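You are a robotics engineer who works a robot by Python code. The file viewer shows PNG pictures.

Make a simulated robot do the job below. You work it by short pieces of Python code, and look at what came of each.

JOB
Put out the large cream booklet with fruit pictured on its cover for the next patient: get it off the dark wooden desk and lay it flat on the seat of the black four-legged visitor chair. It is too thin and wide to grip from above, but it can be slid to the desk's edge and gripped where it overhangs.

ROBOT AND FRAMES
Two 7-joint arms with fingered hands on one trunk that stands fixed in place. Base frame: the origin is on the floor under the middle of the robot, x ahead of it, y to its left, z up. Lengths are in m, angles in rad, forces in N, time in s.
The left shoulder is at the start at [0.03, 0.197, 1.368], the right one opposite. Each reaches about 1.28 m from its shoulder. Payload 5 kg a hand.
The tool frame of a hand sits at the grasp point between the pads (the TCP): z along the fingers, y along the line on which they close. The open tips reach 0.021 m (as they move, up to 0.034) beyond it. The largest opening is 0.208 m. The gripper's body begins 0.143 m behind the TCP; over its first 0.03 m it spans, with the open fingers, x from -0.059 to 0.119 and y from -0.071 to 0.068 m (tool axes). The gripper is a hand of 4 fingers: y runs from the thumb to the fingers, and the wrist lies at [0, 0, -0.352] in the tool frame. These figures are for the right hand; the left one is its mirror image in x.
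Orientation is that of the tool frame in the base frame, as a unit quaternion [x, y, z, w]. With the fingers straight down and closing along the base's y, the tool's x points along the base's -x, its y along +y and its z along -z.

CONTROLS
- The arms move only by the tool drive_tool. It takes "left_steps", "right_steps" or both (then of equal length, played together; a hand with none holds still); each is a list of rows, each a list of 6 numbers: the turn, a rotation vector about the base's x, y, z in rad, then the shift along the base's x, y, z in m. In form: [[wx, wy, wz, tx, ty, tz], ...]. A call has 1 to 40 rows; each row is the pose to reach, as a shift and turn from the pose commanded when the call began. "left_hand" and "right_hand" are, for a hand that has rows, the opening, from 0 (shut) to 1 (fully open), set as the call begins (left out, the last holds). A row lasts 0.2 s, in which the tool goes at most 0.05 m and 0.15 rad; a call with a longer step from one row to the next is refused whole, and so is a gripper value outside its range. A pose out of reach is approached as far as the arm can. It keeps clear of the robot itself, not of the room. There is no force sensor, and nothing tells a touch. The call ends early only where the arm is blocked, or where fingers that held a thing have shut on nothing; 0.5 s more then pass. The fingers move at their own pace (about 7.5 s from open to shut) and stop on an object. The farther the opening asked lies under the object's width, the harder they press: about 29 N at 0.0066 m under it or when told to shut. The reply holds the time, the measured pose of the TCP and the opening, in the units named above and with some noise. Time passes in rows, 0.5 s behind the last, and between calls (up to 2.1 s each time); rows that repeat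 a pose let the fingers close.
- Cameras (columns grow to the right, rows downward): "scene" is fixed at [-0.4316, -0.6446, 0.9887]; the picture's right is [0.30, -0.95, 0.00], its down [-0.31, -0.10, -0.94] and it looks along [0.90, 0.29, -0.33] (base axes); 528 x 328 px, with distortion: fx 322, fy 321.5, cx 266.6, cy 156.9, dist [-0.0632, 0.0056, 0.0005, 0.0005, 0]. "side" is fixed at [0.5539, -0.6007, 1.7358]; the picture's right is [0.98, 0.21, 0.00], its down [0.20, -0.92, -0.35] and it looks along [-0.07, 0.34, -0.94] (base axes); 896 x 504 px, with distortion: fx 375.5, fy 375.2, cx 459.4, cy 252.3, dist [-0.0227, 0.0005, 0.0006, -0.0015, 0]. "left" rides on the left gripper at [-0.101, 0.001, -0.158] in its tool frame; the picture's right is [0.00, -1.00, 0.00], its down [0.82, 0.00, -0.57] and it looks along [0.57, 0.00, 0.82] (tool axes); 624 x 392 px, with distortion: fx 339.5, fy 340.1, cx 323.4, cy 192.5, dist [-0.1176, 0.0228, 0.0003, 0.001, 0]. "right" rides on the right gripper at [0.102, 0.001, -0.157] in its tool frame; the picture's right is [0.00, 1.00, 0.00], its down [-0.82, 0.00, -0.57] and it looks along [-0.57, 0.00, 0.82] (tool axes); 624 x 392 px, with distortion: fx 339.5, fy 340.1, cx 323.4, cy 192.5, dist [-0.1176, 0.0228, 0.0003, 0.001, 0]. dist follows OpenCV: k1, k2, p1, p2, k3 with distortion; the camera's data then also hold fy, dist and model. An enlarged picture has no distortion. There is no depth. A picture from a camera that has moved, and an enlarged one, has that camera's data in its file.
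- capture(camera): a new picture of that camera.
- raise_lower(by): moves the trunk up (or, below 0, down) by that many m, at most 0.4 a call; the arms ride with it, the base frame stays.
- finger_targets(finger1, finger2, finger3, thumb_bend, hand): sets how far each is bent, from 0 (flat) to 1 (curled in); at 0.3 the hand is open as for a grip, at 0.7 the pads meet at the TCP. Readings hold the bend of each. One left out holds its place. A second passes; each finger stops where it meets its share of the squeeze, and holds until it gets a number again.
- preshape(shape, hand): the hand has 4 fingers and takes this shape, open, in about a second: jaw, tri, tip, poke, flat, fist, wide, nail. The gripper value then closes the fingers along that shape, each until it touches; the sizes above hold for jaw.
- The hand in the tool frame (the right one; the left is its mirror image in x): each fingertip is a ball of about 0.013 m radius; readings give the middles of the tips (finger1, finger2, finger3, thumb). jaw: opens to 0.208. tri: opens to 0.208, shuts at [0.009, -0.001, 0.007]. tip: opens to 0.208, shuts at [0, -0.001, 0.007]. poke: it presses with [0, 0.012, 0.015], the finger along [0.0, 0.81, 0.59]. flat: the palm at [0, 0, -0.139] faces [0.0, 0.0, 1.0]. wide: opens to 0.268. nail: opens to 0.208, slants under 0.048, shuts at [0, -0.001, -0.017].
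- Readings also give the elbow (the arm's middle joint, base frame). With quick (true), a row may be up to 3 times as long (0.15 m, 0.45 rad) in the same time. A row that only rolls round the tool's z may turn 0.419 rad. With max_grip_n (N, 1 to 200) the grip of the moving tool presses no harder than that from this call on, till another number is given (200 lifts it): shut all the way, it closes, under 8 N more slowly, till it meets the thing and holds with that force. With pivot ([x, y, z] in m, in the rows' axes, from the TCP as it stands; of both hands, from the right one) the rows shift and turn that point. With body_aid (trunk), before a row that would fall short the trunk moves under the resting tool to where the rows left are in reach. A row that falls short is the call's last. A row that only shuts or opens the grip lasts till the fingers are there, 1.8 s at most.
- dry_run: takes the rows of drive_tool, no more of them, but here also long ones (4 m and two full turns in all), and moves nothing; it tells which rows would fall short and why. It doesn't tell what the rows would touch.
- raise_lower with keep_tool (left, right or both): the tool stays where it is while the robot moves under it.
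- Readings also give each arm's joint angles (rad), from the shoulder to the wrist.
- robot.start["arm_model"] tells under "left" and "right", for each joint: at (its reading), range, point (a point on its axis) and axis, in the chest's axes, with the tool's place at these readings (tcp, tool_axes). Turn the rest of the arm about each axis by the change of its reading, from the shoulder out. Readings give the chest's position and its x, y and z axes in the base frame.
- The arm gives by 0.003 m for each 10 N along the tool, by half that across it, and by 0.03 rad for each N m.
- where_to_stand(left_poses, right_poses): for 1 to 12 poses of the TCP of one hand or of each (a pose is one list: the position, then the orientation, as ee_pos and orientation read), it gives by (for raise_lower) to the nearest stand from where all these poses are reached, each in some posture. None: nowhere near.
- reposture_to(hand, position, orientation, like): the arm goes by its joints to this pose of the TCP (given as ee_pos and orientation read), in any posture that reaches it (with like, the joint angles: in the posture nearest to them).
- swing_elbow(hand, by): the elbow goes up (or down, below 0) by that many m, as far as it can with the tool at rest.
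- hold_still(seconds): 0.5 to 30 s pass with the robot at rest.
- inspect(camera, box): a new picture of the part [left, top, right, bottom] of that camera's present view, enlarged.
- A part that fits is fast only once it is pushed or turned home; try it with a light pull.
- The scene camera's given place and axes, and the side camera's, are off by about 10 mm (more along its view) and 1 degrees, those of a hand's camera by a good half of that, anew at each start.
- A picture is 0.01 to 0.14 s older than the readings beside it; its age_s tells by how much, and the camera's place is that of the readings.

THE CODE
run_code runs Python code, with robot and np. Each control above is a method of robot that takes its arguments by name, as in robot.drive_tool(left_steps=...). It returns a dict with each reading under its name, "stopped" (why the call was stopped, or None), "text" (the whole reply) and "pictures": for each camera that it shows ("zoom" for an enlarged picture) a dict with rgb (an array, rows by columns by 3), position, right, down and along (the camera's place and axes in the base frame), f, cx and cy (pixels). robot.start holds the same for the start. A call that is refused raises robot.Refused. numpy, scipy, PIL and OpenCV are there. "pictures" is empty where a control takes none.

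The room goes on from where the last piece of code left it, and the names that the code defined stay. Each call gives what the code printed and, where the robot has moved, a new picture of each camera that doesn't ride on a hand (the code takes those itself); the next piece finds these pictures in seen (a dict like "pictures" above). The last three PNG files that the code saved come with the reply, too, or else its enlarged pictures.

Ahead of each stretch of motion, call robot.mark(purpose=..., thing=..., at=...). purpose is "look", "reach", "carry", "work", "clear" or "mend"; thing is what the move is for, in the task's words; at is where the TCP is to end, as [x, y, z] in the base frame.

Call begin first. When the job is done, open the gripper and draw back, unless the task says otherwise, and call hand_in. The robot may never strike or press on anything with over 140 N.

Request:
begin()

```text
The code runs in /workdir/runs/start0.
time: 0.0
left_ee_pos: [0.7278, -0.0907, 0.9945]
left_orientation: [0.0, 1.0, 0.001, -0.002]
left_gripper_width: 0.2078
left_shape: jaw
left_bend: [0.3, 0.3, 0.3, 0.3]
left_fingertips: [[-0.0369, 0.1174, 0.0085], [0.0004, 0.1177, 0.008], [0.0371, 0.1167, 0.008], [0.0, -0.1203, 0.0056]]
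left_joint angles: [-0.454, 1.042, -0.143, 1.438, -0.281, 0.813, 2.152]
left_elbow: [0.4252, 0.091, 1.623]
right_ee_pos: [0.5166, -0.4913, 1.0168]
right_orientation: [0.0, 1.0, 0.002, 0.0]
right_gripper_width: 0.2081
right_shape: jaw
right_bend: [0.3, 0.3, 0.3, 0.3]
right_fingertips: [[0.037, 0.1164, 0.009], [-0.0002, 0.1158, 0.0083], [-0.0366, 0.1156, 0.0091], [-0.0003, -0.1192, 0.006]]
right_joint angles: [0.438, 0.431, -0.093, 2.018, -0.503, 0.572, -1.681]
right_elbow: [0.246, -0.4361, 1.7257]
trunk travel left (down, up): [-0.22, 0.27]
chest position: [0.0057, -0.0035, 1.3667]
chest axes: [[1.0, -0.0002, -0.004], [0.0002, 1.0, 0.0021], [0.004, -0.0021, 1.0]]
at 0 s; pictures: scene, side
```

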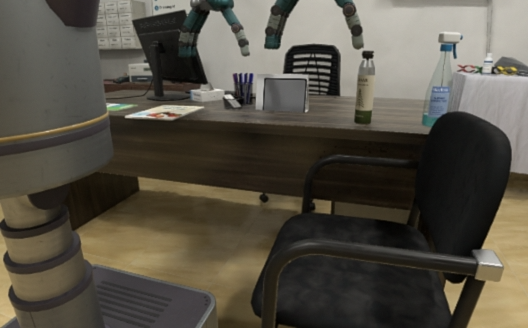

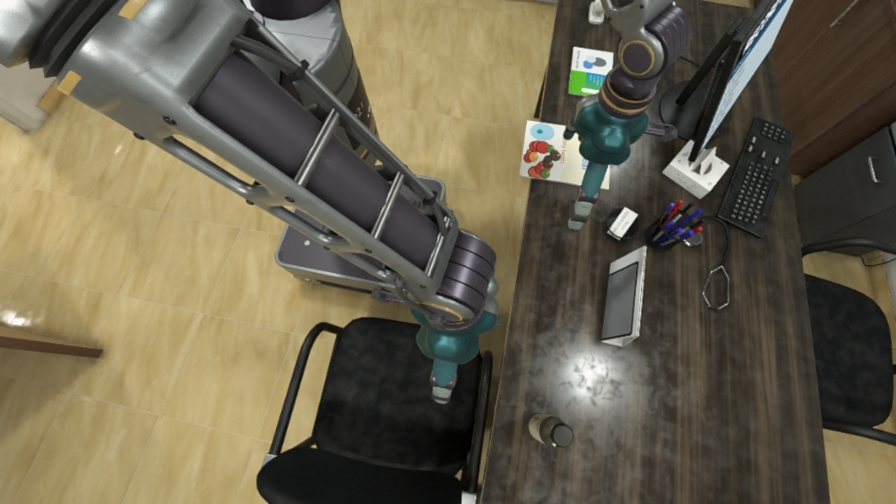

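```python
import cv2, json
from PIL import Image
print(robot.start.keys())
print(robot.start['arm_model'])
for k,v in robot.start['pictures'].items():
    print(k,{a:b for a,b in v.items() if a!='rgb'})
z1=robot.inspect(camera='side',box=[490,90,650,210])['pictures']['zoom']
Image.fromarray(z1['rgb']).save('z1.png')
print({a:b for a,b in z1.items() if a!='rgb'},z1['rgb'].shape)
z2=robot.inspect(camera='scene',box=[100,80,230,150])['pictures']['zoom']
Image.fromarray(z2['rgb']).save('z2.png')
print({a:b for a,b in z2.items() if a!='rgb'},z2['rgb'].shape)
L0=robot.capture(camera='left')['pictures']['left']
Image.fromarray(L0['rgb']).save('L0.png')
print({a:b for a,b in L0.items() if a!='rgb'})
```

```text
dict_keys(['stopped', 'text', 'time', 'left_ee_pos', 'left_orientation', 'left_gripper_width', 'left_shape', 'left_bend', 'left_fingertips', 'left_joint angles', 'left_elbow', 'right_ee_pos', 'right_orientation', 'right_gripper_width', 'right_shape', 'right_bend', 'right_fingertips', 'right_joint angles', 'right_elbow', 'trunk travel left (down, up)', 'chest position', 'chest axes', 'pictures', 'arm_model'])
{'left': {'at': [-0.45291, 1.04231, -0.14224, 1.43815, -0.28047, 0.81263, 2.15147], 'range': [[-2.25147, 2.25147], [-1.46608, 2.05949], [-2.56563, 2.56563], [0.03491, 2.56563], [-2.86234, 2.86234], [-2.00713, 2.00713], [-3.00197, 3.00197]], 'point': [[0.0252, 0.1383, -0.1657], [0.0246, 0.1997, 0.0014], [0.1356, 0.1738, 0.0885], [0.417, 0.0968, 0.2586], [0.5336, 0.0347, 0.1925], [0.7173, -0.0857, -0.0123], [0.7178, -0.0859, -0.0823]], 'axis': [[-0.0037, 0.3448, 0.9387], [0.4388, 0.844, -0.3083], [-0.7741, 0.1808, -0.6068], [0.3697, 0.9071, -0.2013], [-0.6119, 0.4007, 0.682], [0.5488, 0.836, 0.0012], [-0.007, 0.0032, 1.0]], 'slides': [False, False, False, False, False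, False, False], 'tcp': [0.7198, -0.0868, -0.3645], 'tool_axes': [[-1.0, 0.0002, -0.007], [0.0002, 1.0, -0.0032], [0.007, -0.0032, -1.0]]}, 'right': {'at': [0.43843, 0.43057, -0.0918, 2.0176, -0.50196, 0.57194, -1.68145], 'range': [[-2.25147, 2.25147], [-1.46608, 2.05949], [-2.56563, 2.56563], [0.03491, 2.56563], [-2.86234, 2.86234], [-2.00713, 2.00713], [-3.00197, 3.00197]], 'point': [[0.0252, -0.1334, -0.1651], [0.0246, -0.1941, 0.0022], [0.0783, -0.2624, 0.1164], [0.2376, -0.4348, 0.3592], [0.3435, -0.4676, 0.2616], [0.5068, -0.4864, 0.0103], [0.5073, -0.4866, -0.0597]], 'axis': [[0.0037, 0.341, -0.9401], [0.4232, 0.8512, 0.3104], [0.3748, -0.4764, 0.7954], [0.4971, 0.8274, 0.2613], [0.5438, -0.0624, -0.8369], [0.1105, 0.9939, -0.0023], [0.007, -0.0031, -1.0]], 'slides': [False, False, False, False, False, False, False], 'tcp': [0.5093, -0.4875, -0.3418], 'tool_axes': [[-1.0, 0.0001, -0.007], [0.0001, 1.0, -0.0031], [0.007, -0.0031, -1.0]]}}
scene {'position': array([-0.4316, -0.6446,  0.9887]), 'right': array([ 0.3032, -0.9529,  0.    ]), 'down': array([-0.3137, -0.0998, -0.9442]), 'along': array([ 0.8998,  0.2863, -0.3292]), 'f': 322.0, 'cx': 266.6, 'cy': 156.9, 'fy': 321.5, 'dist': array([-0.0632,  0.0056,  0.0005,  0.0005,  0.    ]), 'model': 'radial', 'age_s': 0.108}
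right {'position': array([ 0.416 , -0.4917,  1.1749]), 'right': array([4.2e-03, 1.0e+00, 5.0e-04]), 'down': array([ 0.8211, -0.0038,  0.5709]), 'along': array([ 0.5709, -0.002 , -0.8211]), 'f': 339.5, 'cx': 323.4, 'cy': 192.5, 'fy': 340.1, 'dist': array([-0.1176,  0.0228,  0.0003,  0.001 ,  0.    ]), 'model': 'radial', 'age_s': 0.11}
left {'position': array([ 0.8288, -0.0902,  1.1526]), 'right': array([ 0.0031, -1.    , -0.0023]), 'down': array([-0.8211, -0.0039,  0.5708]), 'along': array([-5.708e-01,  2.000e-04, -8.211e-01]), 'f': 339.5, 'cx': 323.4, 'cy': 192.5, 'fy': 340.1, 'dist': array([-0.1176,  0.0228,  0.0003,  0.001 ,  0.    ]), 'model': 'radial', 'age_s': 0.078}
side {'position': array([ 0.5539, -0.6007,  1.7358]), 'right': array([0.978 , 0.2086, 0.    ]), 'down': array([ 0.1953, -0.9155, -0.3517]), 'along': array([-0.0734,  0.3439, -0.9361]), 'f': 375.5, 'cx': 459.4, 'cy': 252.3, 'fy': 375.2, 'dist': array([-0.0227,  0.0005,  0.0006, -0.0015,  0.    ]), 'model': 'radial', 'age_s': 0.088}
{'position': array([ 0.5539, -0.6007,  1.7358]), 'right': array([0.978 , 0.2086, 0.    ]), 'down': array([ 0.1953, -0.9155, -0.3517]), 'along': array([-0.0734,  0.3439, -0.9361]), 'f': 1553.1, 'cx': -15.1, 'cy': 680.7, 'age_s': 0.088} (506, 896, 3)
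{'position': array([-0.4316, -0.6446,  0.9887]), 'right': array([ 0.3032, -0.9529,  0.    ]), 'down': array([-0.3137, -0.0998, -0.9442]), 'along': array([ 0.8998,  0.2863, -0.3292]), 'f': 1271.2, 'cx': 672.5, 'cy': 333.3, 'age_s': 0.108} (328, 528, 3)
{'position': array([ 0.8288, -0.0902,  1.1526]), 'right': array([ 0.0031, -1.    , -0.0023]), 'down': array([-0.8211, -0.0039,  0.5708]), 'along': array([-5.708e-01,  2.000e-04, -8.211e-01]), 'f': 339.5, 'cx': 323.4, 'cy': 192.5, 'fy': 340.1, 'dist': array([-0.1176,  0.0228,  0.0003,  0.001 ,  0.    ]), 'model': 'radial', 'age_s': 0.078}
at 0 s; pictures: z1.png, z2.png, L0.png
```

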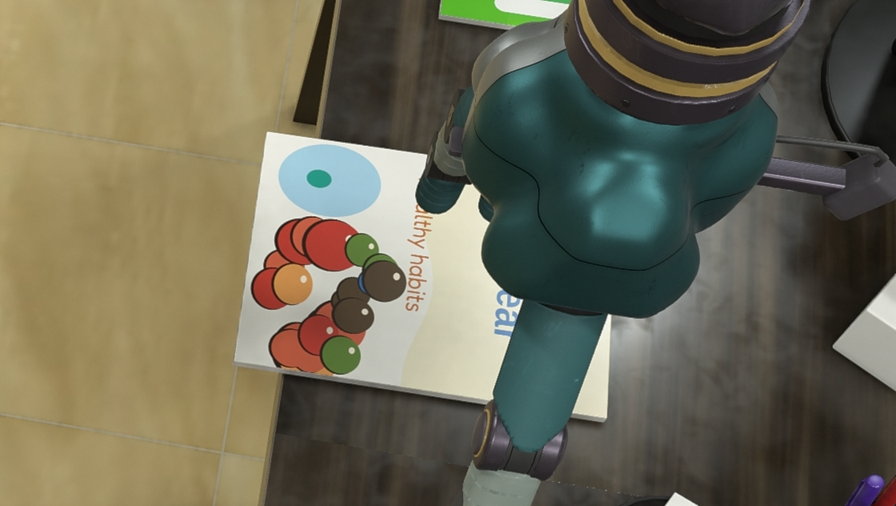

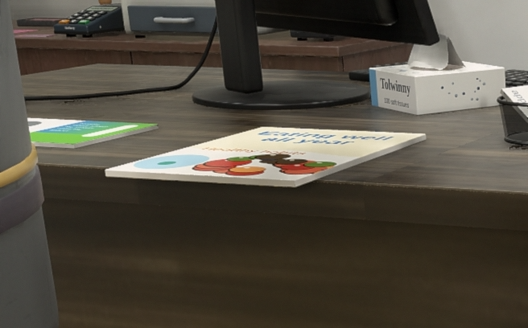

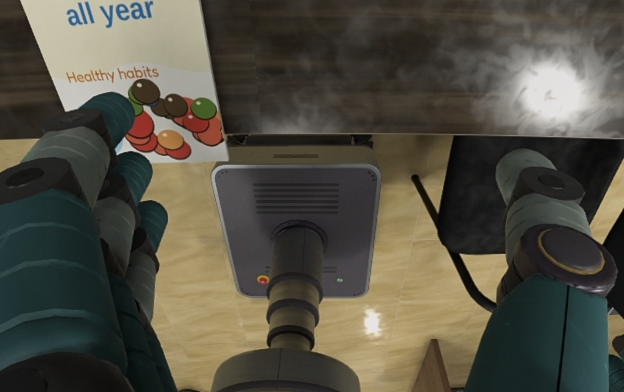

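```python
R0=robot.capture(camera='right')['pictures']['right']
Image.fromarray(R0['rgb']).resize((1248,784),Image.LANCZOS).save('R0.png')
z3=robot.inspect(camera='side',box=[230,290,560,504])['pictures']['zoom']
Image.fromarray(z3['rgb']).save('z3.png')
print({a:b for a,b in z3.items() if a!='rgb'},z3['rgb'].shape)
z4=robot.inspect(camera='scene',box=[230,130,528,328])['pictures']['zoom']
Image.fromarray(z4['rgb']).resize((1056,656),Image.LANCZOS).save('z4.png')
print({a:b for a,b in z4.items() if a!='rgb'},z4['rgb'].shape)
```

```text
{'position': array([ 0.5539, -0.6007,  1.7358]), 'right': array([0.978 , 0.2086, 0.    ]), 'down': array([ 0.1953, -0.9155, -0.3517]), 'along': array([-0.0734,  0.3439, -0.9361]), 'f': 870.5, 'cx': 599.3, 'cy': -87.5, 'age_s': 0.088} (506, 896, 3)
{'position': array([-0.4316, -0.6446,  0.9887]), 'right': array([ 0.3032, -0.9529,  0.    ]), 'down': array([-0.3137, -0.0998, -0.9442]), 'along': array([ 0.8998,  0.2863, -0.3292]), 'f': 502.9, 'cx': 76.2, 'cy': 44.0, 'age_s': 0.108} (328, 528, 3)
at 0 s; pictures: R0.png, z3.png, z4.png
```

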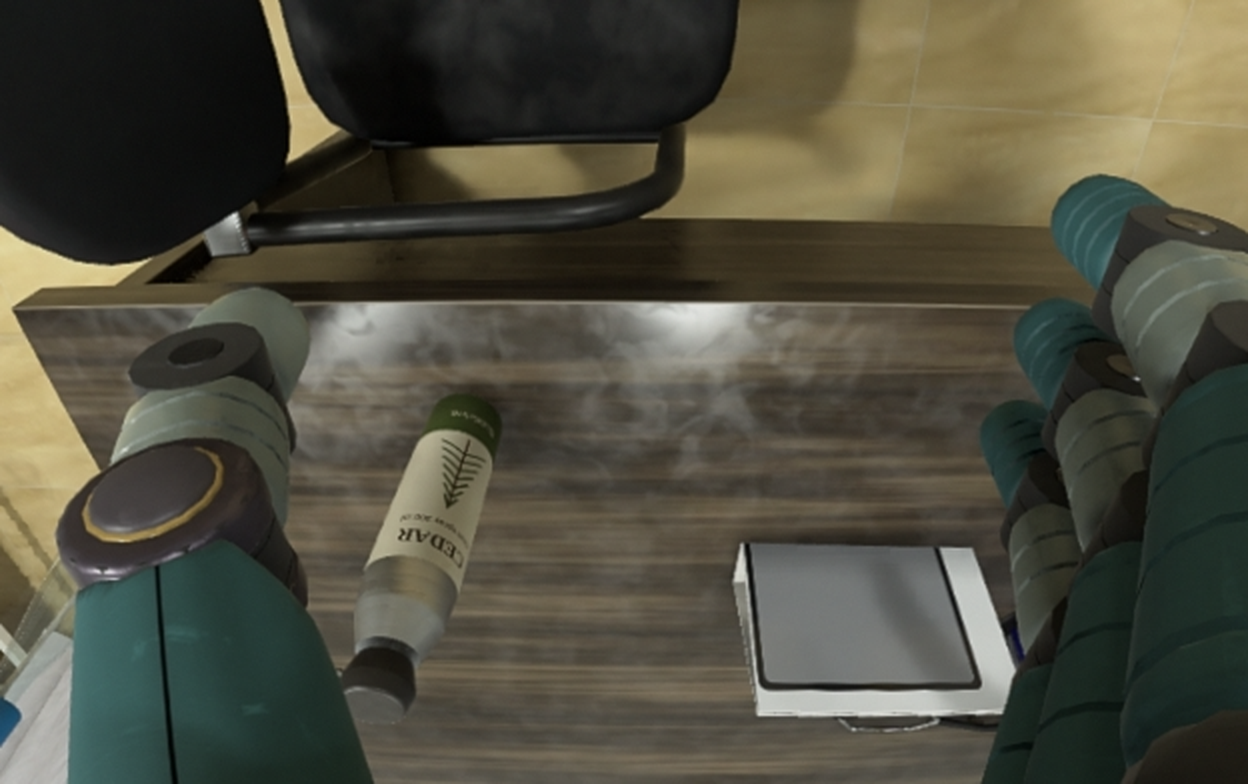

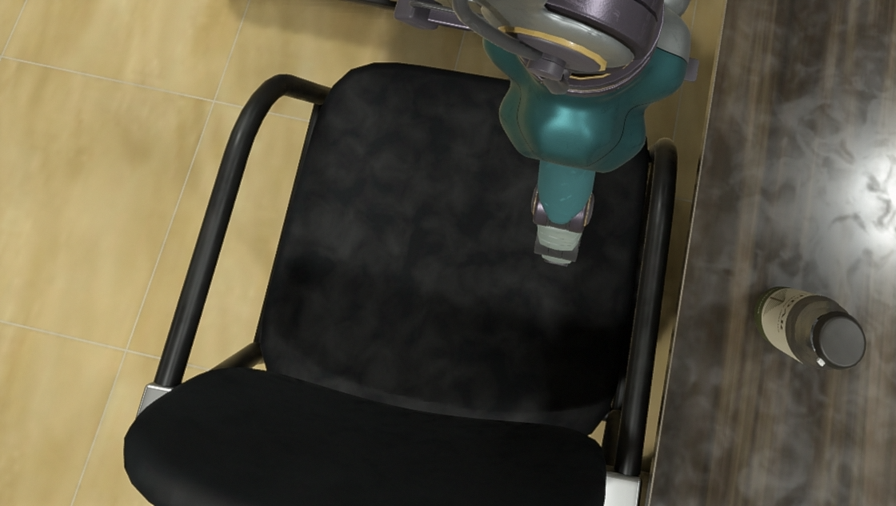

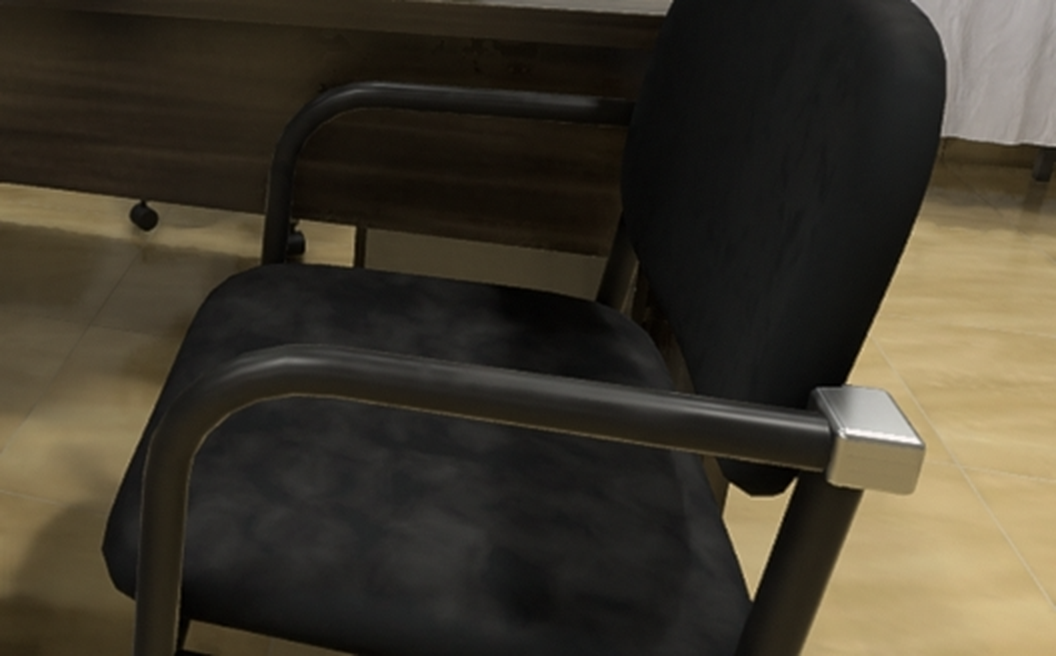

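```python
from scipy.spatial.transform import Rotation as Rot, Slerp
np.set_printoptions(precision=4,suppress=True,linewidth=160)
def ray(P,u,v):
    fx=P['f'];fy=P.get('fy',fx)
    if 'dist' in P:
        K=np.array([[fx,0,P['cx']],[0,fy,P['cy']],[0,0,1.]])
        x,y=cv2.undistortPoints(np.array([[[u,v]]],float),K,np.array(P['dist'],float))[0,0]
    else:
        x,y=(u-P['cx'])/fx,(v-P['cy'])/fy
    d=x*np.array(P['right'])+y*np.array(P['down'])+np.array(P['along'])
    return np.array(P['position']),d/np.linalg.norm(d)
def onz(P,u,v,z):
    o,d=ray(P,u,v);return o+d*(z-o[2])/d[2]
def tri(*obs):
    A=np.zeros((3,3));b=np.zeros(3);rs=[ray(*o) for o in obs]
    for o,d in rs:
        M=np.eye(3)-np.outer(d,d);A+=M;b+=M@o
    p=np.linalg.solve(A,b)
    return p,[round(float(np.linalg.norm(np.cross(p-o,d))),4) for o,d in rs]
def proj(P,p):
    q=np.array(p)-P['position'];z=q@P['along'];x=q@P['right']/z;y=q@P['down']/z
    fx=P['f'];fy=P.get('fy',fx)
    if 'dist' in P:
        k1,k2,p1,p2,k3=P['dist'];r2=x*x+y*y;s=1+k1*r2+k2*r2*r2
        x,y=x*s+2*p1*x*y+p2*(r2+2*x*x),y*s+p1*(r2+2*y*y)+2*p2*x*y
    return np.array([fx*x+P['cx'],fy*y+P['cy']])
print('near right',tri((z1,234,361),(z2,294,181),(L0,229,161)), tri((z1,234,361),(z2,294,181)),tri((z1,234,361),(L0,229,161)),tri((z2,294,181),(L0,229,161)))
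print('near left',tri((z1,267,132),(z2,105,170)))
print('far right',tri((z1,606,417),(z2,426,134)))
for z in (0.76,0.77,0.78):
    print(z,[onz(z1,*p,z) for p in [(234,361),(267,132),(606,417),(281,375),(321,138),(264,504),(340,0)]])
    print('  L',[onz(L0,*p,z) for p in [(229,161),(200,0),(20,0),(63,108),(229,134),(620,139),(0,139)]])
    print('  R',[onz(R0,p[0]/2,p[1]/2,z) for p in [(15,308),(400,302),(1000,306)]])
Image.fromarray(L0['rgb']).resize((1248,784),Image.LANCZOS).save('L0.png')
```

```text
near right (array([0.5951, 0.0534, 0.7306]), [0.0097, 0.0067, 0.0092]) (array([0.6038, 0.0645, 0.7238]), [0.0021, 0.0021]) (array([0.6036, 0.0389, 0.7567]), [0.0016, 0.0016]) (array([0.5857, 0.0503, 0.7278]), [0.0038, 0.0038])
near left (array([0.5975, 0.2808, 0.7224]), [0.001, 0.001])
far right (array([0.8834, 0.0742, 0.721 ]), [0.0001, 0.0001])
0.76 [array([0.6028, 0.0385, 0.76  ]), array([0.5963, 0.247 , 0.76  ]), array([0.8707, 0.0482, 0.76  ]), array([0.6379, 0.034 , 0.76  ]), array([0.6379, 0.25  , 0.76  ]), array([ 0.6412, -0.072 ,  0.76  ]), array([0.6345, 0.3887, 0.76  ])]
  L [array([0.6065, 0.0364, 0.76  ]), array([0.8017, 0.0408, 0.76  ]), array([0.815, 0.249, 0.76 ]), array([0.6869, 0.2465, 0.76  ]), array([0.6459, 0.0305, 0.76  ]), array([ 0.6475, -0.4978,  0.76  ]), array([0.6457, 0.3672, 0.76  ])]
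  R [array([ 0.6307, -0.9748,  0.76  ]), array([ 0.6333, -0.6646,  0.76  ]), array([ 0.6373, -0.2417,  0.76  ])]
0.77 [array([0.6023, 0.032 , 0.77  ]), array([0.5958, 0.2383, 0.77  ]), array([0.8675, 0.0415, 0.77  ]), array([0.637 , 0.0275, 0.77  ]), array([0.637 , 0.2413, 0.77  ]), array([ 0.6403, -0.0774,  0.77  ]), array([0.6337, 0.3785, 0.77  ])]
  L [array([0.6122, 0.0331, 0.77  ]), array([0.8024, 0.0374, 0.77  ]), array([0.8153, 0.2403, 0.77  ]), array([0.6905, 0.2379, 0.77  ]), array([0.6506, 0.0274, 0.77  ]), array([ 0.6521, -0.4874,  0.77  ]), array([0.6504, 0.3555, 0.77  ])]
  R [array([ 0.6255, -0.9631,  0.77  ]), array([ 0.628 , -0.6605,  0.77  ]), array([ 0.632 , -0.2478,  0.77  ])]
0.78 [array([0.6018, 0.0254, 0.78  ]), array([0.5954, 0.2296, 0.78  ]), array([0.8642, 0.0349, 0.78  ]), array([0.6362, 0.021 , 0.78  ]), array([0.6362, 0.2326, 0.78  ]), array([ 0.6394, -0.0828,  0.78  ]), array([0.6329, 0.3684, 0.78  ])]
  L [array([0.6178, 0.0299, 0.78  ]), array([0.8031, 0.0341, 0.78  ]), array([0.8157, 0.2317, 0.78  ]), array([0.6941, 0.2293, 0.78  ]), array([0.6553, 0.0243, 0.78  ]), array([ 0.6568, -0.477 ,  0.78  ]), array([0.6551, 0.3439, 0.78  ])]
  R [array([ 0.6203, -0.9515,  0.78  ]), array([ 0.6228, -0.6563,  0.78  ]), array([ 0.6267, -0.2538,  0.78  ])]
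at 0 s; pictures: L0.png
```

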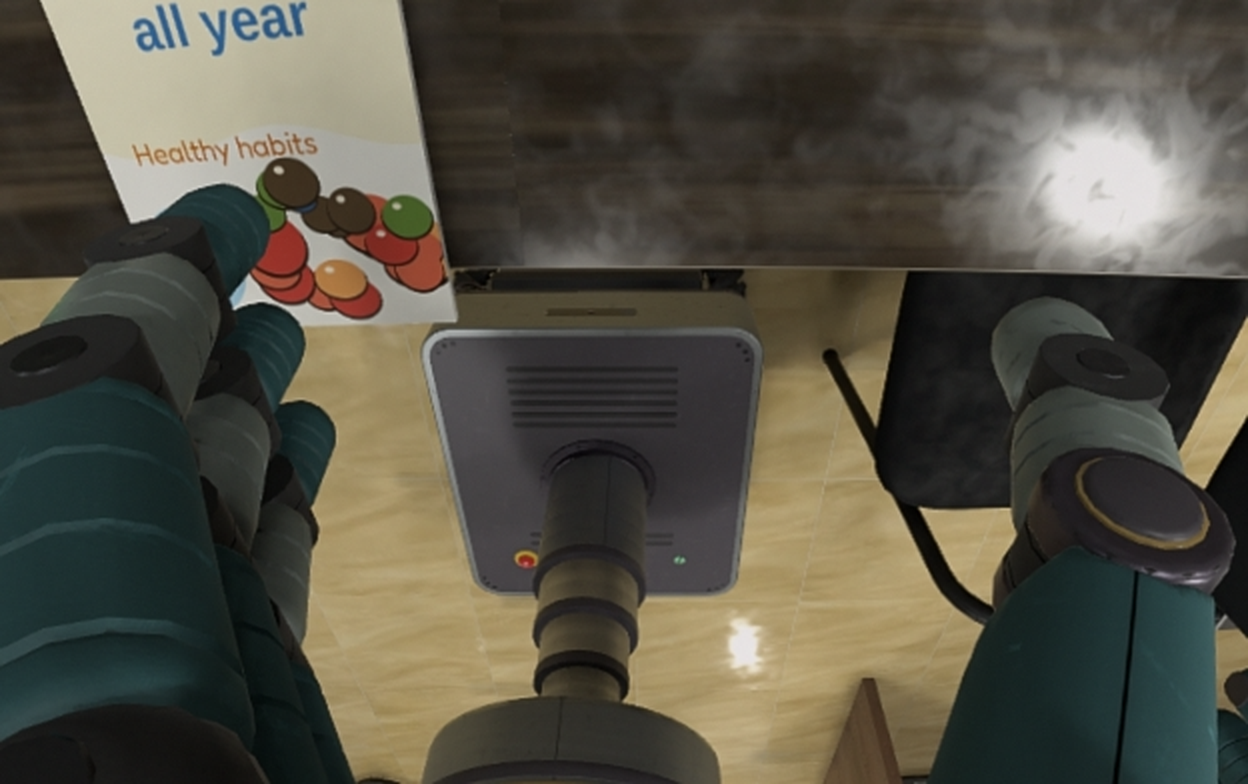

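```python
z5=robot.inspect(camera='scene',box=[255,0,375,65])['pictures']['zoom']
Image.fromarray(z5['rgb']).resize((1056,656),Image.LANCZOS).save('z5.png')
z6=robot.inspect(camera='scene',box=[165,0,265,65])['pictures']['zoom']
Image.fromarray(z6['rgb']).resize((1056,656),Image.LANCZOS).save('z6.png')
S0=robot.capture(camera='scene')['pictures']['scene']
D0=robot.capture(camera='side')['pictures']['side']
Image.fromarray(S0['rgb']).resize((1584,984),Image.LANCZOS).save('S0.png')
st=robot.start
for h,Z in (('right',z5),('left',z6)):
    R=Rot.from_quat(st[h+'_orientation']);p=np.array(st[h+'_ee_pos'])
    for t in st[h+'_fingertips']:
        w=p+R.apply(t);print(h,w,proj(Z,w)*2,proj(D0,w),proj(z1,w),proj(z3,w))
```

```text
right [ 0.4796 -0.3749  1.0083] [161.1345 387.8477] [446.8392 269.2959] [-67.0409 751.0441] [570.1875 -48.0727]
right [ 0.5168 -0.3755  1.009 ] [194.5818 387.9391] [464.6804 273.109 ] [  6.7488 766.8377] [611.5461 -39.2205]
right [ 0.5532 -0.3757  1.0082] [223.9065 392.6172] [482.2866 276.9031] [ 79.6069 782.5637] [652.3824 -30.4062]
right [ 0.5169 -0.6105  1.0103] [927.618  378.1726] [438.2188 394.0031] [-102.6014 1268.7111] [550.2561 242.0755]
left [0.7647 0.0267 0.9861] [359.6307 473.7093] [598.6179 140.981 ] [565.1076 216.6083] [ 924.5017 -347.6196]
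left [0.7274 0.027  0.9867] [312.1388 472.1689] [583.3504 137.9654] [501.137  204.3816] [ 888.6467 -354.4726]
left [0.6907 0.026  0.9869] [265.8551 471.919 ] [568.2614 135.5767] [438.0281 194.7471] [ 853.2746 -359.8727]
left [ 0.7278 -0.211   0.9887] [871.9503 467.0645] [573.9758 224.9556] [460.5734 567.0487] [ 865.9111 -151.2006]
at 0 s; pictures: z5.png, z6.png, S0.png
```

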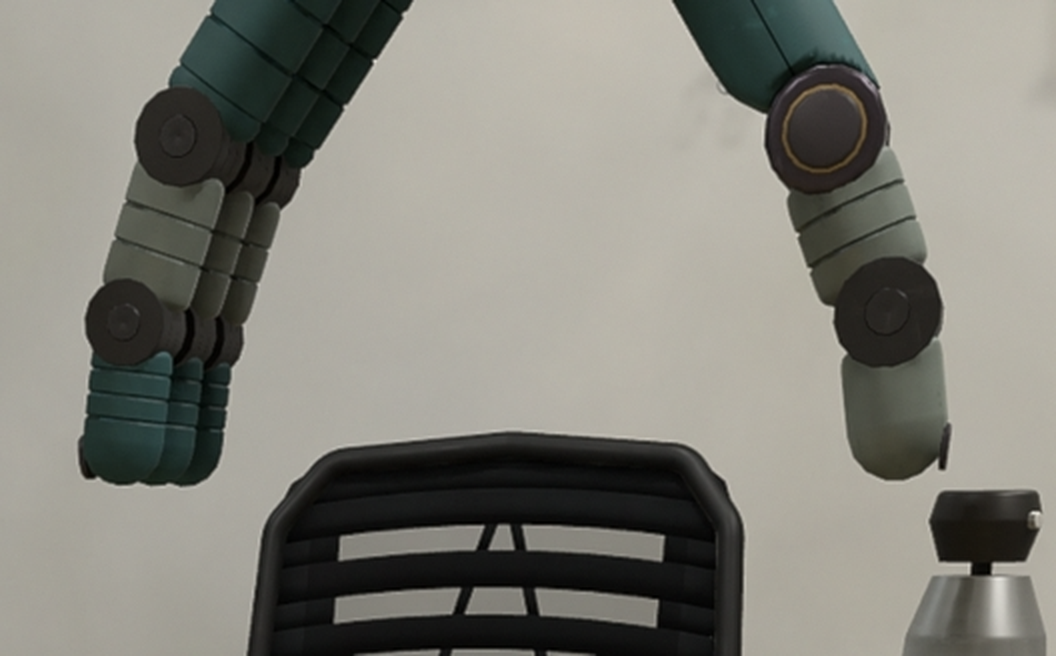

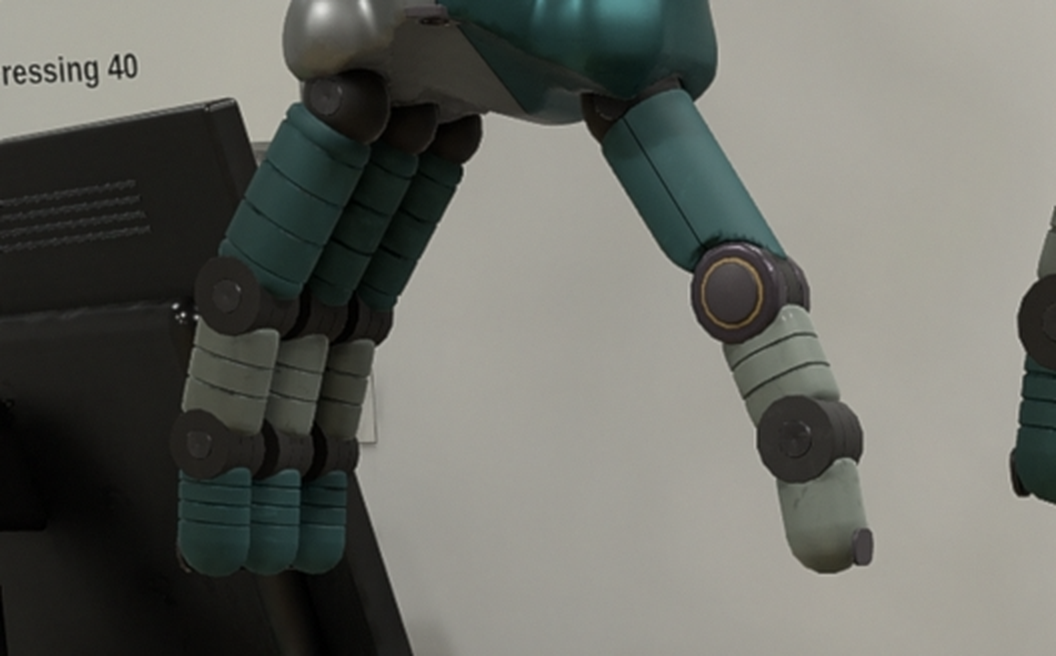

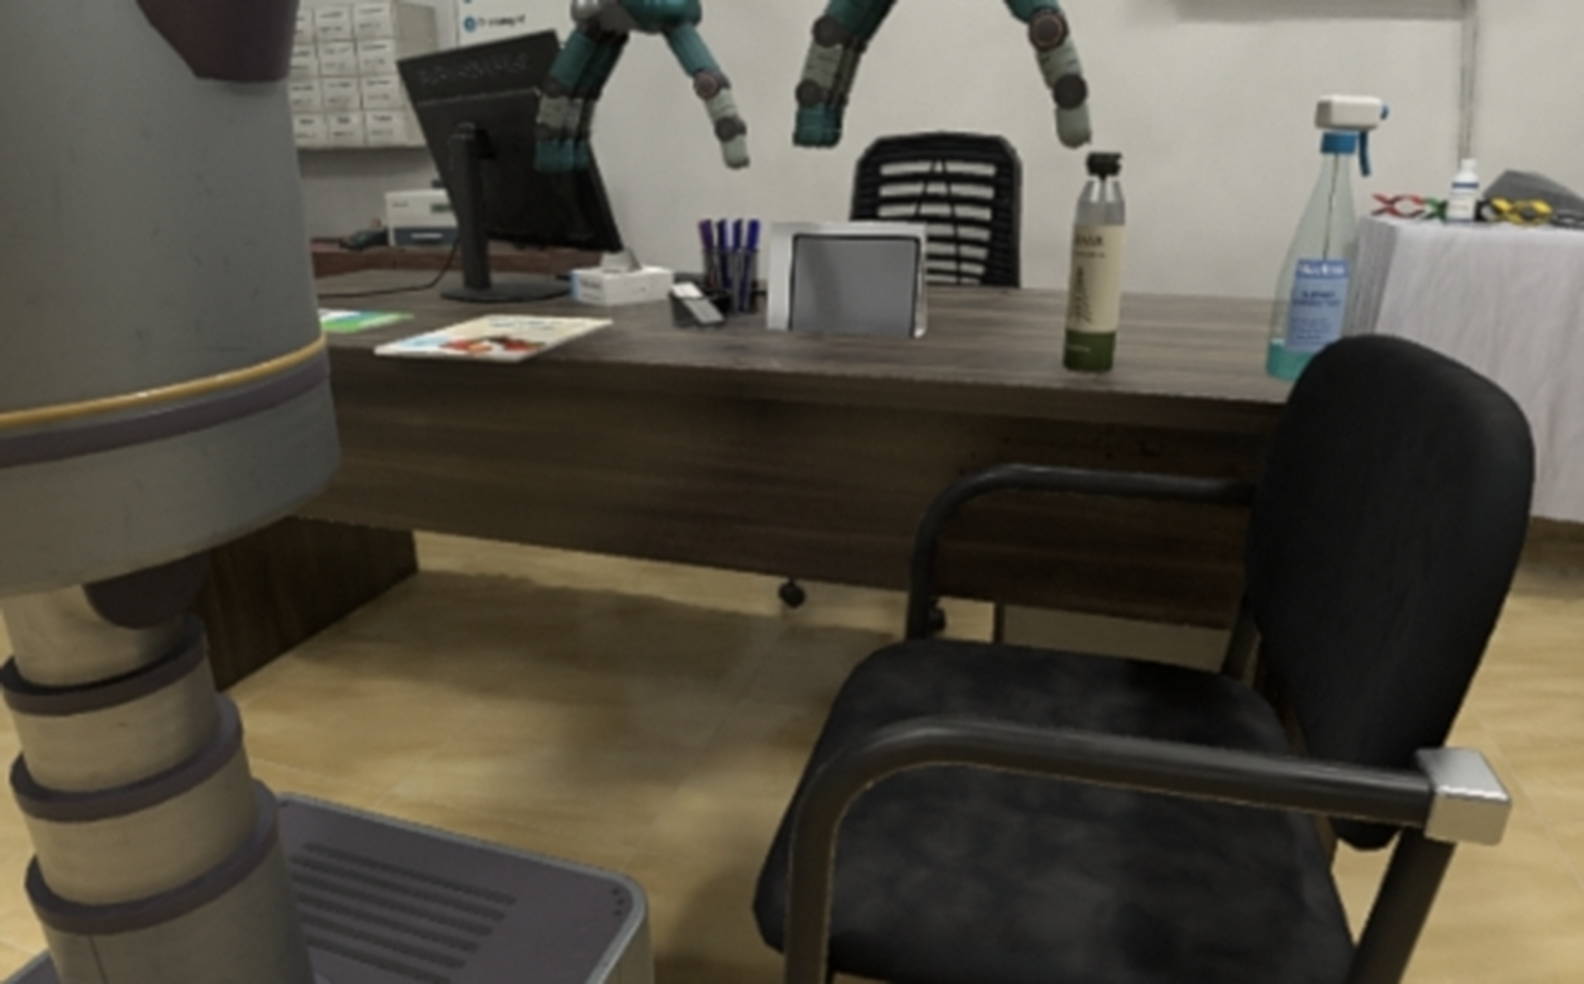

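```python
z7=robot.inspect(camera='side',box=[530,190,700,360])['pictures']['zoom']
Image.fromarray(z7['rgb']).save('z7.png')
z8=robot.inspect(camera='scene',box=[210,55,330,125])['pictures']['zoom']
Image.fromarray(z8['rgb']).resize((1056,656),Image.LANCZOS).save('z8.png')
z9=robot.inspect(camera='side',box=[400,360,600,504])['pictures']['zoom']
Image.fromarray(z9['rgb']).save('z9.png')
print(proj(z7,[0.7278,-0.211,0.9887]),proj(z9,[0.5169,-0.6105,1.0103]),z7['f'],z9['f'],z5['f'],z6['f'])
for h,Z in (('right',R0),('left',L0)):
    R=Rot.from_quat(st[h+'_orientation']);p=np.array(st[h+'_ee_pos'])
    for t in st[h+'_fingertips']:
        w=p+R.apply(t);print(h,w,proj(Z,w)*2)
```

```text
[323.5969 104.7702] [232.6314 117.4546] 1101.8 1287.9 1386.9 1549.0
right [ 0.4796 -0.3749  1.0083] [1081.9473  223.7378]
right [ 0.5168 -0.3755  1.009 ] [1040.0625  343.1683]
right [ 0.5532 -0.3757  1.0082] [1003.198   437.1893]
right [ 0.5169 -0.6105  1.0103] [248.1027 349.1165]
left [0.7647 0.0267 0.9861] [215.516  226.4147]
left [0.7274 0.027  0.9867] [254.2397 345.2833]
left [0.6907 0.026  0.9869] [292.305  441.2176]
left [ 0.7278 -0.211   0.9887] [1055.9903  350.6553]
at 0 s; pictures: z7.png, z8.png, z9.png
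```

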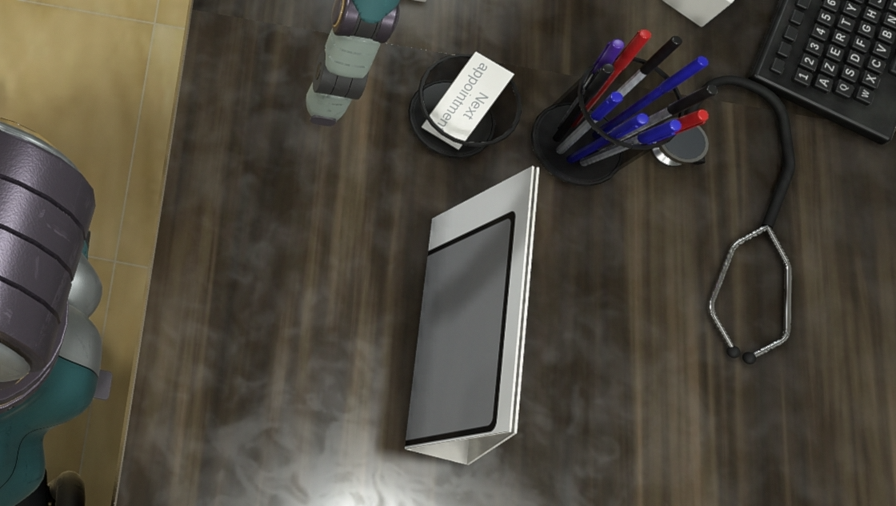

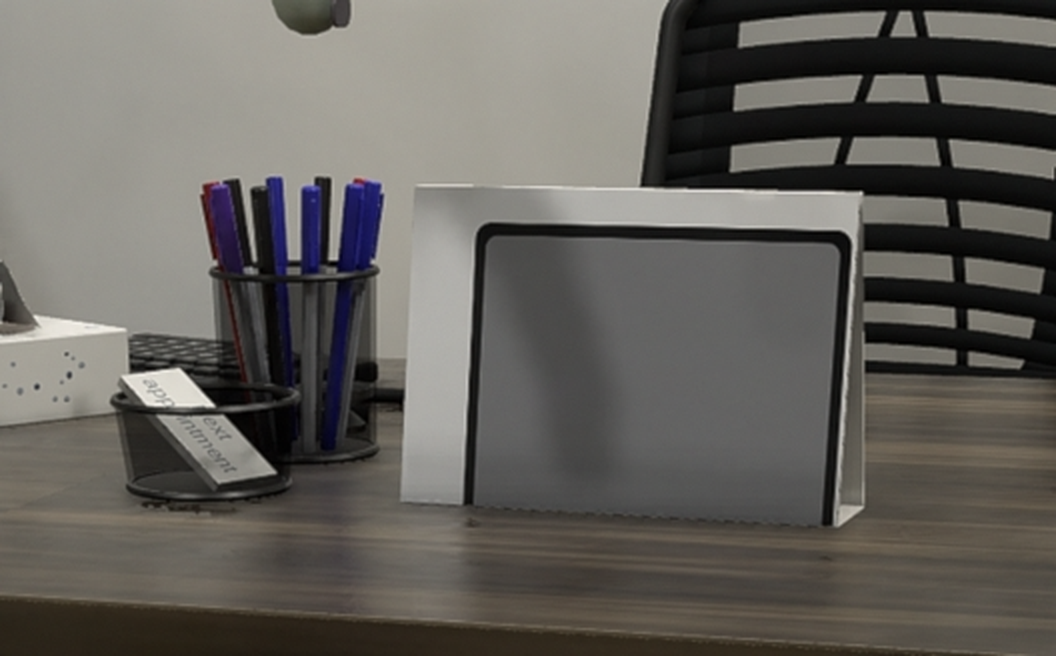

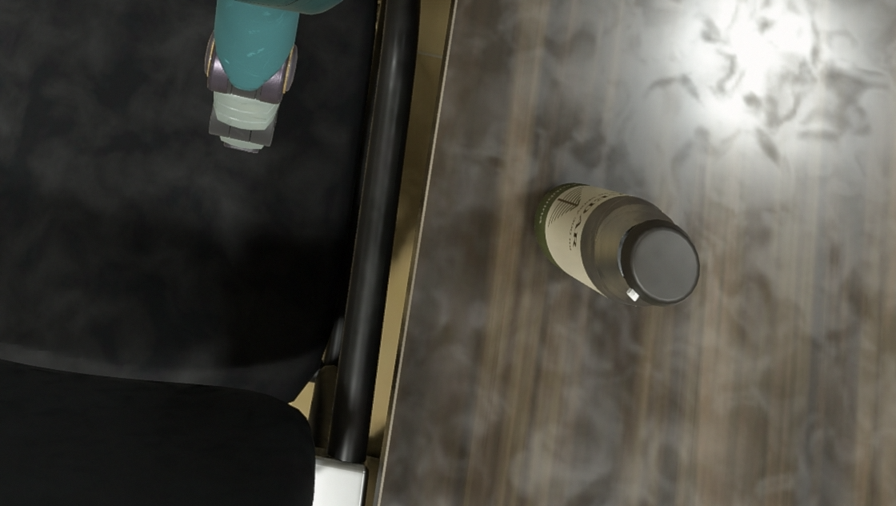

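```python
from scipy.optimize import least_squares
cams=['scene','side','left','right']
def corr(P,c):
    # c: rot (cam axes), shift (cam axes)
    A=np.array([P['right'],P['down'],P['along']]).T
    u,s,vt=np.linalg.svd(A);A=u@vt
    A2=A@Rot.from_rotvec(c[:3]).as_matrix()
    Q=dict(P);Q['right'],Q['down'],Q['along']=A2.T;Q['position']=np.array(P['position'])+A@c[3:]
    return Q
known=[('scene',z5,(121/2,445/2),[0.4796,-0.3745,1.0086],2),('scene',z5,(186/2,449/2),[0.5532,-0.3745,1.0086],2),('scene',z5,(897/2,432/2),[0.5169,-0.6105,1.0103],2),
('scene',z6,(215/2,539/2),[0.6907,0.0265,0.9867],2),('scene',z6,(313/2,540/2),[0.7647,0.0265,0.9865],2),('scene',z6,(828/2,531/2),[0.7278,-0.2105,0.9887],2),
('side',z7,(328,103),[0.7278,-0.2105,0.9887],3),('side',z9,(243,126),[0.5169,-0.6105,1.0103],3),
('left',L0,(219/2,232/2),[0.7647,0.0267,0.9861],2),('left',L0,(261/2,345/2),[0.7274,0.027,0.9867],2),('left',L0,(298/2,438/2),[0.6907,0.026,0.9869],2),('left',L0,(1043/2,346/2),[0.7278,-0.2105,0.9887],3),
('right',R0,(1101/2,222/2),[0.4796,-0.3745,1.0086],2),('right',R0,(1057/2,340/2),[0.5168,-0.3745,1.009],2),('right',R0,(1018/2,437/2),[0.5532,-0.3745,1.0086],2),('right',R0,(260/2,337/2),[0.5169,-0.6105,1.0103],3)]
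shared={
'bNR':[('side',z1,(234,361)),('scene',z2,(294,181)),('left',L0,(228.5,160.5))],
'bNL':[('side',z1,(267,132)),('scene',z2,(105,170))],
'bFR':[('side',z1,(606,417)),('scene',z2,(426,134))],
'cTL':[('side',z7,(533,167)),('scene',z8,(416/2,185/2))],
'cTR':[('side',z7,(512,432)),('scene',z8,(861/2,192/2)),('right',R0,(757/2,714/2))],
'cBL':[('side',z7,(432,219)),('scene',z8,(401/2,501/2)),('right',R0,(973/2,548/2))],
'cBR':[('side',z7,(405,447)),('scene',z8,(838/2,526/2)),('right',R0,(741/2,544/2))],
'cap':[('side',z9,(665,265)),('scene',z5,(988/2,491/2)),('right',R0,(376/2,697/2))],
}
names=list(shared)
edge=[('side',z1,(281,375)),('side',z1,(321,138)),('side',z1,(340,0)),('side',z9,(457,0)),('side',z9,(380,504)),('left',L0,(229,134)),('left',L0,(620,138.5)),('left',L0,(0,139.5)),('right',R0,(8,154)),('right',R0,(200,151.5)),('right',R0,(500,153.5)),('scene',z8,(0,297)),('scene',z8,(400,325))]
def unpack(x): return {c:x[6*i:6*i+6] for i,c in enumerate(cams)},{n:x[24+3*i:27+3*i] for i,n in enumerate(names)},x[-4:]
def res(x):
    C,Pn,(zd,xe,sl,th)=unpack(x);r=[]
    for c in cams:
        s=1 if c in('scene','side') else .55
        r+=list(C[c][:3]/(0.0175*s))+list(C[c][3:]/(np.array([.01,.01,.015])*s))
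    for c,P,uv,p,s in known: r+=list((proj(corr(P,C[c]),p)-uv)/s)
    for n in names:
        for c,P,uv in shared[n]: r+=list((proj(corr(P,C[c]),Pn[n])-uv)/(1.5 if P['f']>500 else .7))
    for c,P,uv in edge:
        Q=corr(P,C[c]);a=np.array([xe,0,zd]);d=np.array([sl,1,0]);o,v=ray(Q,*uv)
        nn=np.cross(d,a-o);nn/=np.linalg.norm(nn);r.append(nn@v*P['f']/(2.5 if P['f']>500 else 1))
    for n in('bNR','bNL','bFR'): r.append((Pn[n][2]-zd-th)/.001)
    for n in('cBL','cBR'): r.append((Pn[n][2]-zd)/.0015)
    r.append((Pn['cTL'][2]-Pn['cTR'][2])/.001);r.append((th-.006)/.001)
    return np.array(r)
x0=np.concatenate([np.zeros(24)]+[tri(*[(P,*uv) for c,P,uv in shared[n]])[0] for n in names]+[[.75,.64,0,.006]])
sol=least_squares(res,x0);C,Pn,ex=unpack(sol.x)
cov=np.linalg.inv(sol.jac.T@sol.jac)
print(sol.cost,np.abs(sol.fun).max());print(C);print(Pn);print(ex,np.sqrt(np.diag(cov))[-4:])
```

```text
17.000464994705396 1.6442852069824312
{'scene': array([ 0.015 ,  0.0051,  0.0088,  0.0057, -0.0111,  0.0208]), 'side': array([-0.0023,  0.0025,  0.013 , -0.0052, -0.0042, -0.    ]), 'left': array([-0.0056, -0.0054,  0.0024,  0.0022, -0.0005, -0.0043]), 'right': array([ 0.0089,  0.0017, -0.013 , -0.0042,  0.0041,  0.0003])}
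{'bNR': array([0.6036, 0.0402, 0.7563]), 'bNL': array([0.5997, 0.2493, 0.7563]), 'bFR': array([0.8726, 0.0457, 0.7564]), 'cTL': array([ 0.9186, -0.19  ,  0.9011]), 'cTR': array([ 0.9092, -0.4091,  0.9014]), 'cBL': array([ 0.893 , -0.1881,  0.7506]), 'cBR': array([ 0.8826, -0.4077,  0.7511]), 'cap': array([ 0.7449, -0.6358,  0.9911])}
[ 0.7503  0.6406 -0.0007  0.0061] [0.0013 0.0017 0.0031 0.0009]
at 0 s; pictures: none, as the robot has not moved
```

```python
def cs(P): return corr(P,C['scene'])
def cd(P): return corr(P,C['side'])
def cl(P): return corr(P,C['left'])
def cr(P): return corr(P,C['right'])
def gam(im,g=0.5): return (255*(im/255.)**g).astype(np.uint8)
Image.fromarray(gam(z3['rgb'])).resize((1344,759),Image.LANCZOS).save('a.png')
Image.fromarray(gam(z4['rgb'])).resize((1320,820),Image.LANCZOS).save('b.png')
Image.fromarray(gam(R0['rgb'][:160,:420])).resize((1260,480),Image.LANCZOS).save('c.png')
for z in (0.42,0.44,0.46,0.48):
    print(z,[onz(cd(z3),*p,z)[:2] for p in [(375,63),(500,78),(328,92),(258,340),(650,160),(622,385),(560,415),(400,400)]])
    print('   R',[onz(cr(R0),p[0]/2,p[1]/2,z)[:2] for p in [(738,0),(728,70),(680,122),(520,138),(350,130),(283,0)]])
    print('   L',[onz(cl(L0),p[0]/2,p[1]/2,z)[:2] for p in [(906,275),(878,430),(920,507),(1000,508),(1185,440),(1245,320)]])
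    print('   S',[onz(cs(z4),p[0]/2,p[1]/2,z)[:2] for p in [(265,265),(420,277),(595,300),(210,297),(103,545),(180,370)]])
print('armrest cap',tri((cd(z3),147,385),(cs(z4),838/2,430/2)),tri((cd(z3),170,389),(cs(z4),816/2,388/2)))
print('far cap',tri((cd(z9),364,464),(cr(R0),247/2,252/2)))
print('base corner',tri((cs(S0),619/3,902/3),(cl(L0),746/2,347/2)))
```

```text
0.42 [array([ 0.1627, -0.4222]), array([ 0.3542, -0.4072]), array([ 0.1059, -0.478 ]), array([ 0.1137, -0.8189]), array([ 0.597 , -0.4805]), array([ 0.6114, -0.775 ]), array([ 0.5372, -0.8259]), array([ 0.3238, -0.8506])]
   R [array([ 0.4686, -0.4086]), array([ 0.5365, -0.4144]), array([ 0.5912, -0.463 ]), array([ 0.6089, -0.6384]), array([ 0.5964, -0.8295]), array([ 0.4604, -0.8753])]
   L [array([ 0.4769, -0.4007]), array([ 0.2374, -0.4122]), array([ 0.084 , -0.5103]), array([ 0.0788, -0.6426]), array([ 0.2143, -0.9004]), array([ 0.4226, -0.8919])]
   S [array([ 0.6424, -0.4527]), array([ 0.6647, -0.6288]), array([ 0.6666, -0.8152]), array([ 0.5524, -0.4085]), array([ 0.1707, -0.4204]), array([ 0.4087, -0.4144])]
0.44 [array([ 0.1685, -0.4249]), array([ 0.3571, -0.4101]), array([ 0.1126, -0.4799]), array([ 0.1202, -0.8155]), array([ 0.5963, -0.4823]), array([ 0.6105, -0.7723]), array([ 0.5374, -0.8224]), array([ 0.3272, -0.8468])]
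   R [array([ 0.4673, -0.4109]), array([ 0.5335, -0.4166]), array([ 0.5867, -0.4639]), array([ 0.6039, -0.6346]), array([ 0.5918, -0.8207]), array([ 0.4593, -0.8653])]
   L [array([ 0.4865, -0.3923]), array([ 0.2536, -0.4035]), array([ 0.1043, -0.4989]), array([ 0.0993, -0.6276]), array([ 0.231 , -0.8785]), array([ 0.4337, -0.8701])]
   S [array([ 0.6057, -0.4593]), array([ 0.6272, -0.6292]), array([ 0.629 , -0.8092]), array([ 0.5189, -0.4167]), array([ 0.1505, -0.4281]), array([ 0.3801, -0.4224])]
0.46 [array([ 0.1744, -0.4276]), array([ 0.36 , -0.413]), array([ 0.1193, -0.4817]), array([ 0.1268, -0.8122]), array([ 0.5955, -0.484 ]), array([ 0.6095, -0.7696]), array([ 0.5376, -0.819 ]), array([ 0.3306, -0.843 ])]
   R [array([ 0.466 , -0.4132]), array([ 0.5304, -0.4187]), array([ 0.5822, -0.4647]), array([ 0.5989, -0.6309]), array([ 0.5871, -0.8119]), array([ 0.4582, -0.8553])]
   L [array([ 0.4962, -0.3839]), array([ 0.2698, -0.3948]), array([ 0.1247, -0.4876]), array([ 0.1198, -0.6126]), array([ 0.2478, -0.8565]), array([ 0.4448, -0.8484])]
   S [array([ 0.569, -0.466]), array([ 0.5897, -0.6297]), array([ 0.5915, -0.8032]), array([ 0.4853, -0.4249]), array([ 0.1303, -0.4359]), array([ 0.3516, -0.4304])]
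0.48 [array([ 0.1802, -0.4302]), array([ 0.363 , -0.4159]), array([ 0.126 , -0.4835]), array([ 0.1334, -0.8088]), array([ 0.5948, -0.4858]), array([ 0.6085, -0.7669]), array([ 0.5377, -0.8155]), array([ 0.334 , -0.8391])]
   R [array([ 0.4647, -0.4155]), array([ 0.5273, -0.4209]), array([ 0.5776, -0.4656]), array([ 0.5939, -0.6271]), array([ 0.5824, -0.8031]), array([ 0.4571, -0.8453])]
   L [array([ 0.5058, -0.3755]), array([ 0.2859, -0.3861]), array([ 0.145 , -0.4762]), array([ 0.1402, -0.5977]), array([ 0.2646, -0.8346]), array([ 0.456 , -0.8267])]
   S [array([ 0.5323, -0.4726]), array([ 0.5522, -0.6302]), array([ 0.5539, -0.7971]), array([ 0.4518, -0.4331]), array([ 0.11  , -0.4437]), array([ 0.3231, -0.4383])]
armrest cap (array([ 0.0931, -0.8418,  0.6722]), [0.0005, 0.0005]) (array([ 0.1212, -0.8391,  0.6772]), [0.0008, 0.0008])
far cap (array([ 0.6301, -0.82  ,  0.685 ]), [0.0022, 0.0022])
base corner (array([ 0.2809, -0.2357,  0.2737]), [0.003, 0.003])
at 0 s; pictures: a.png, b.png, c.png
```

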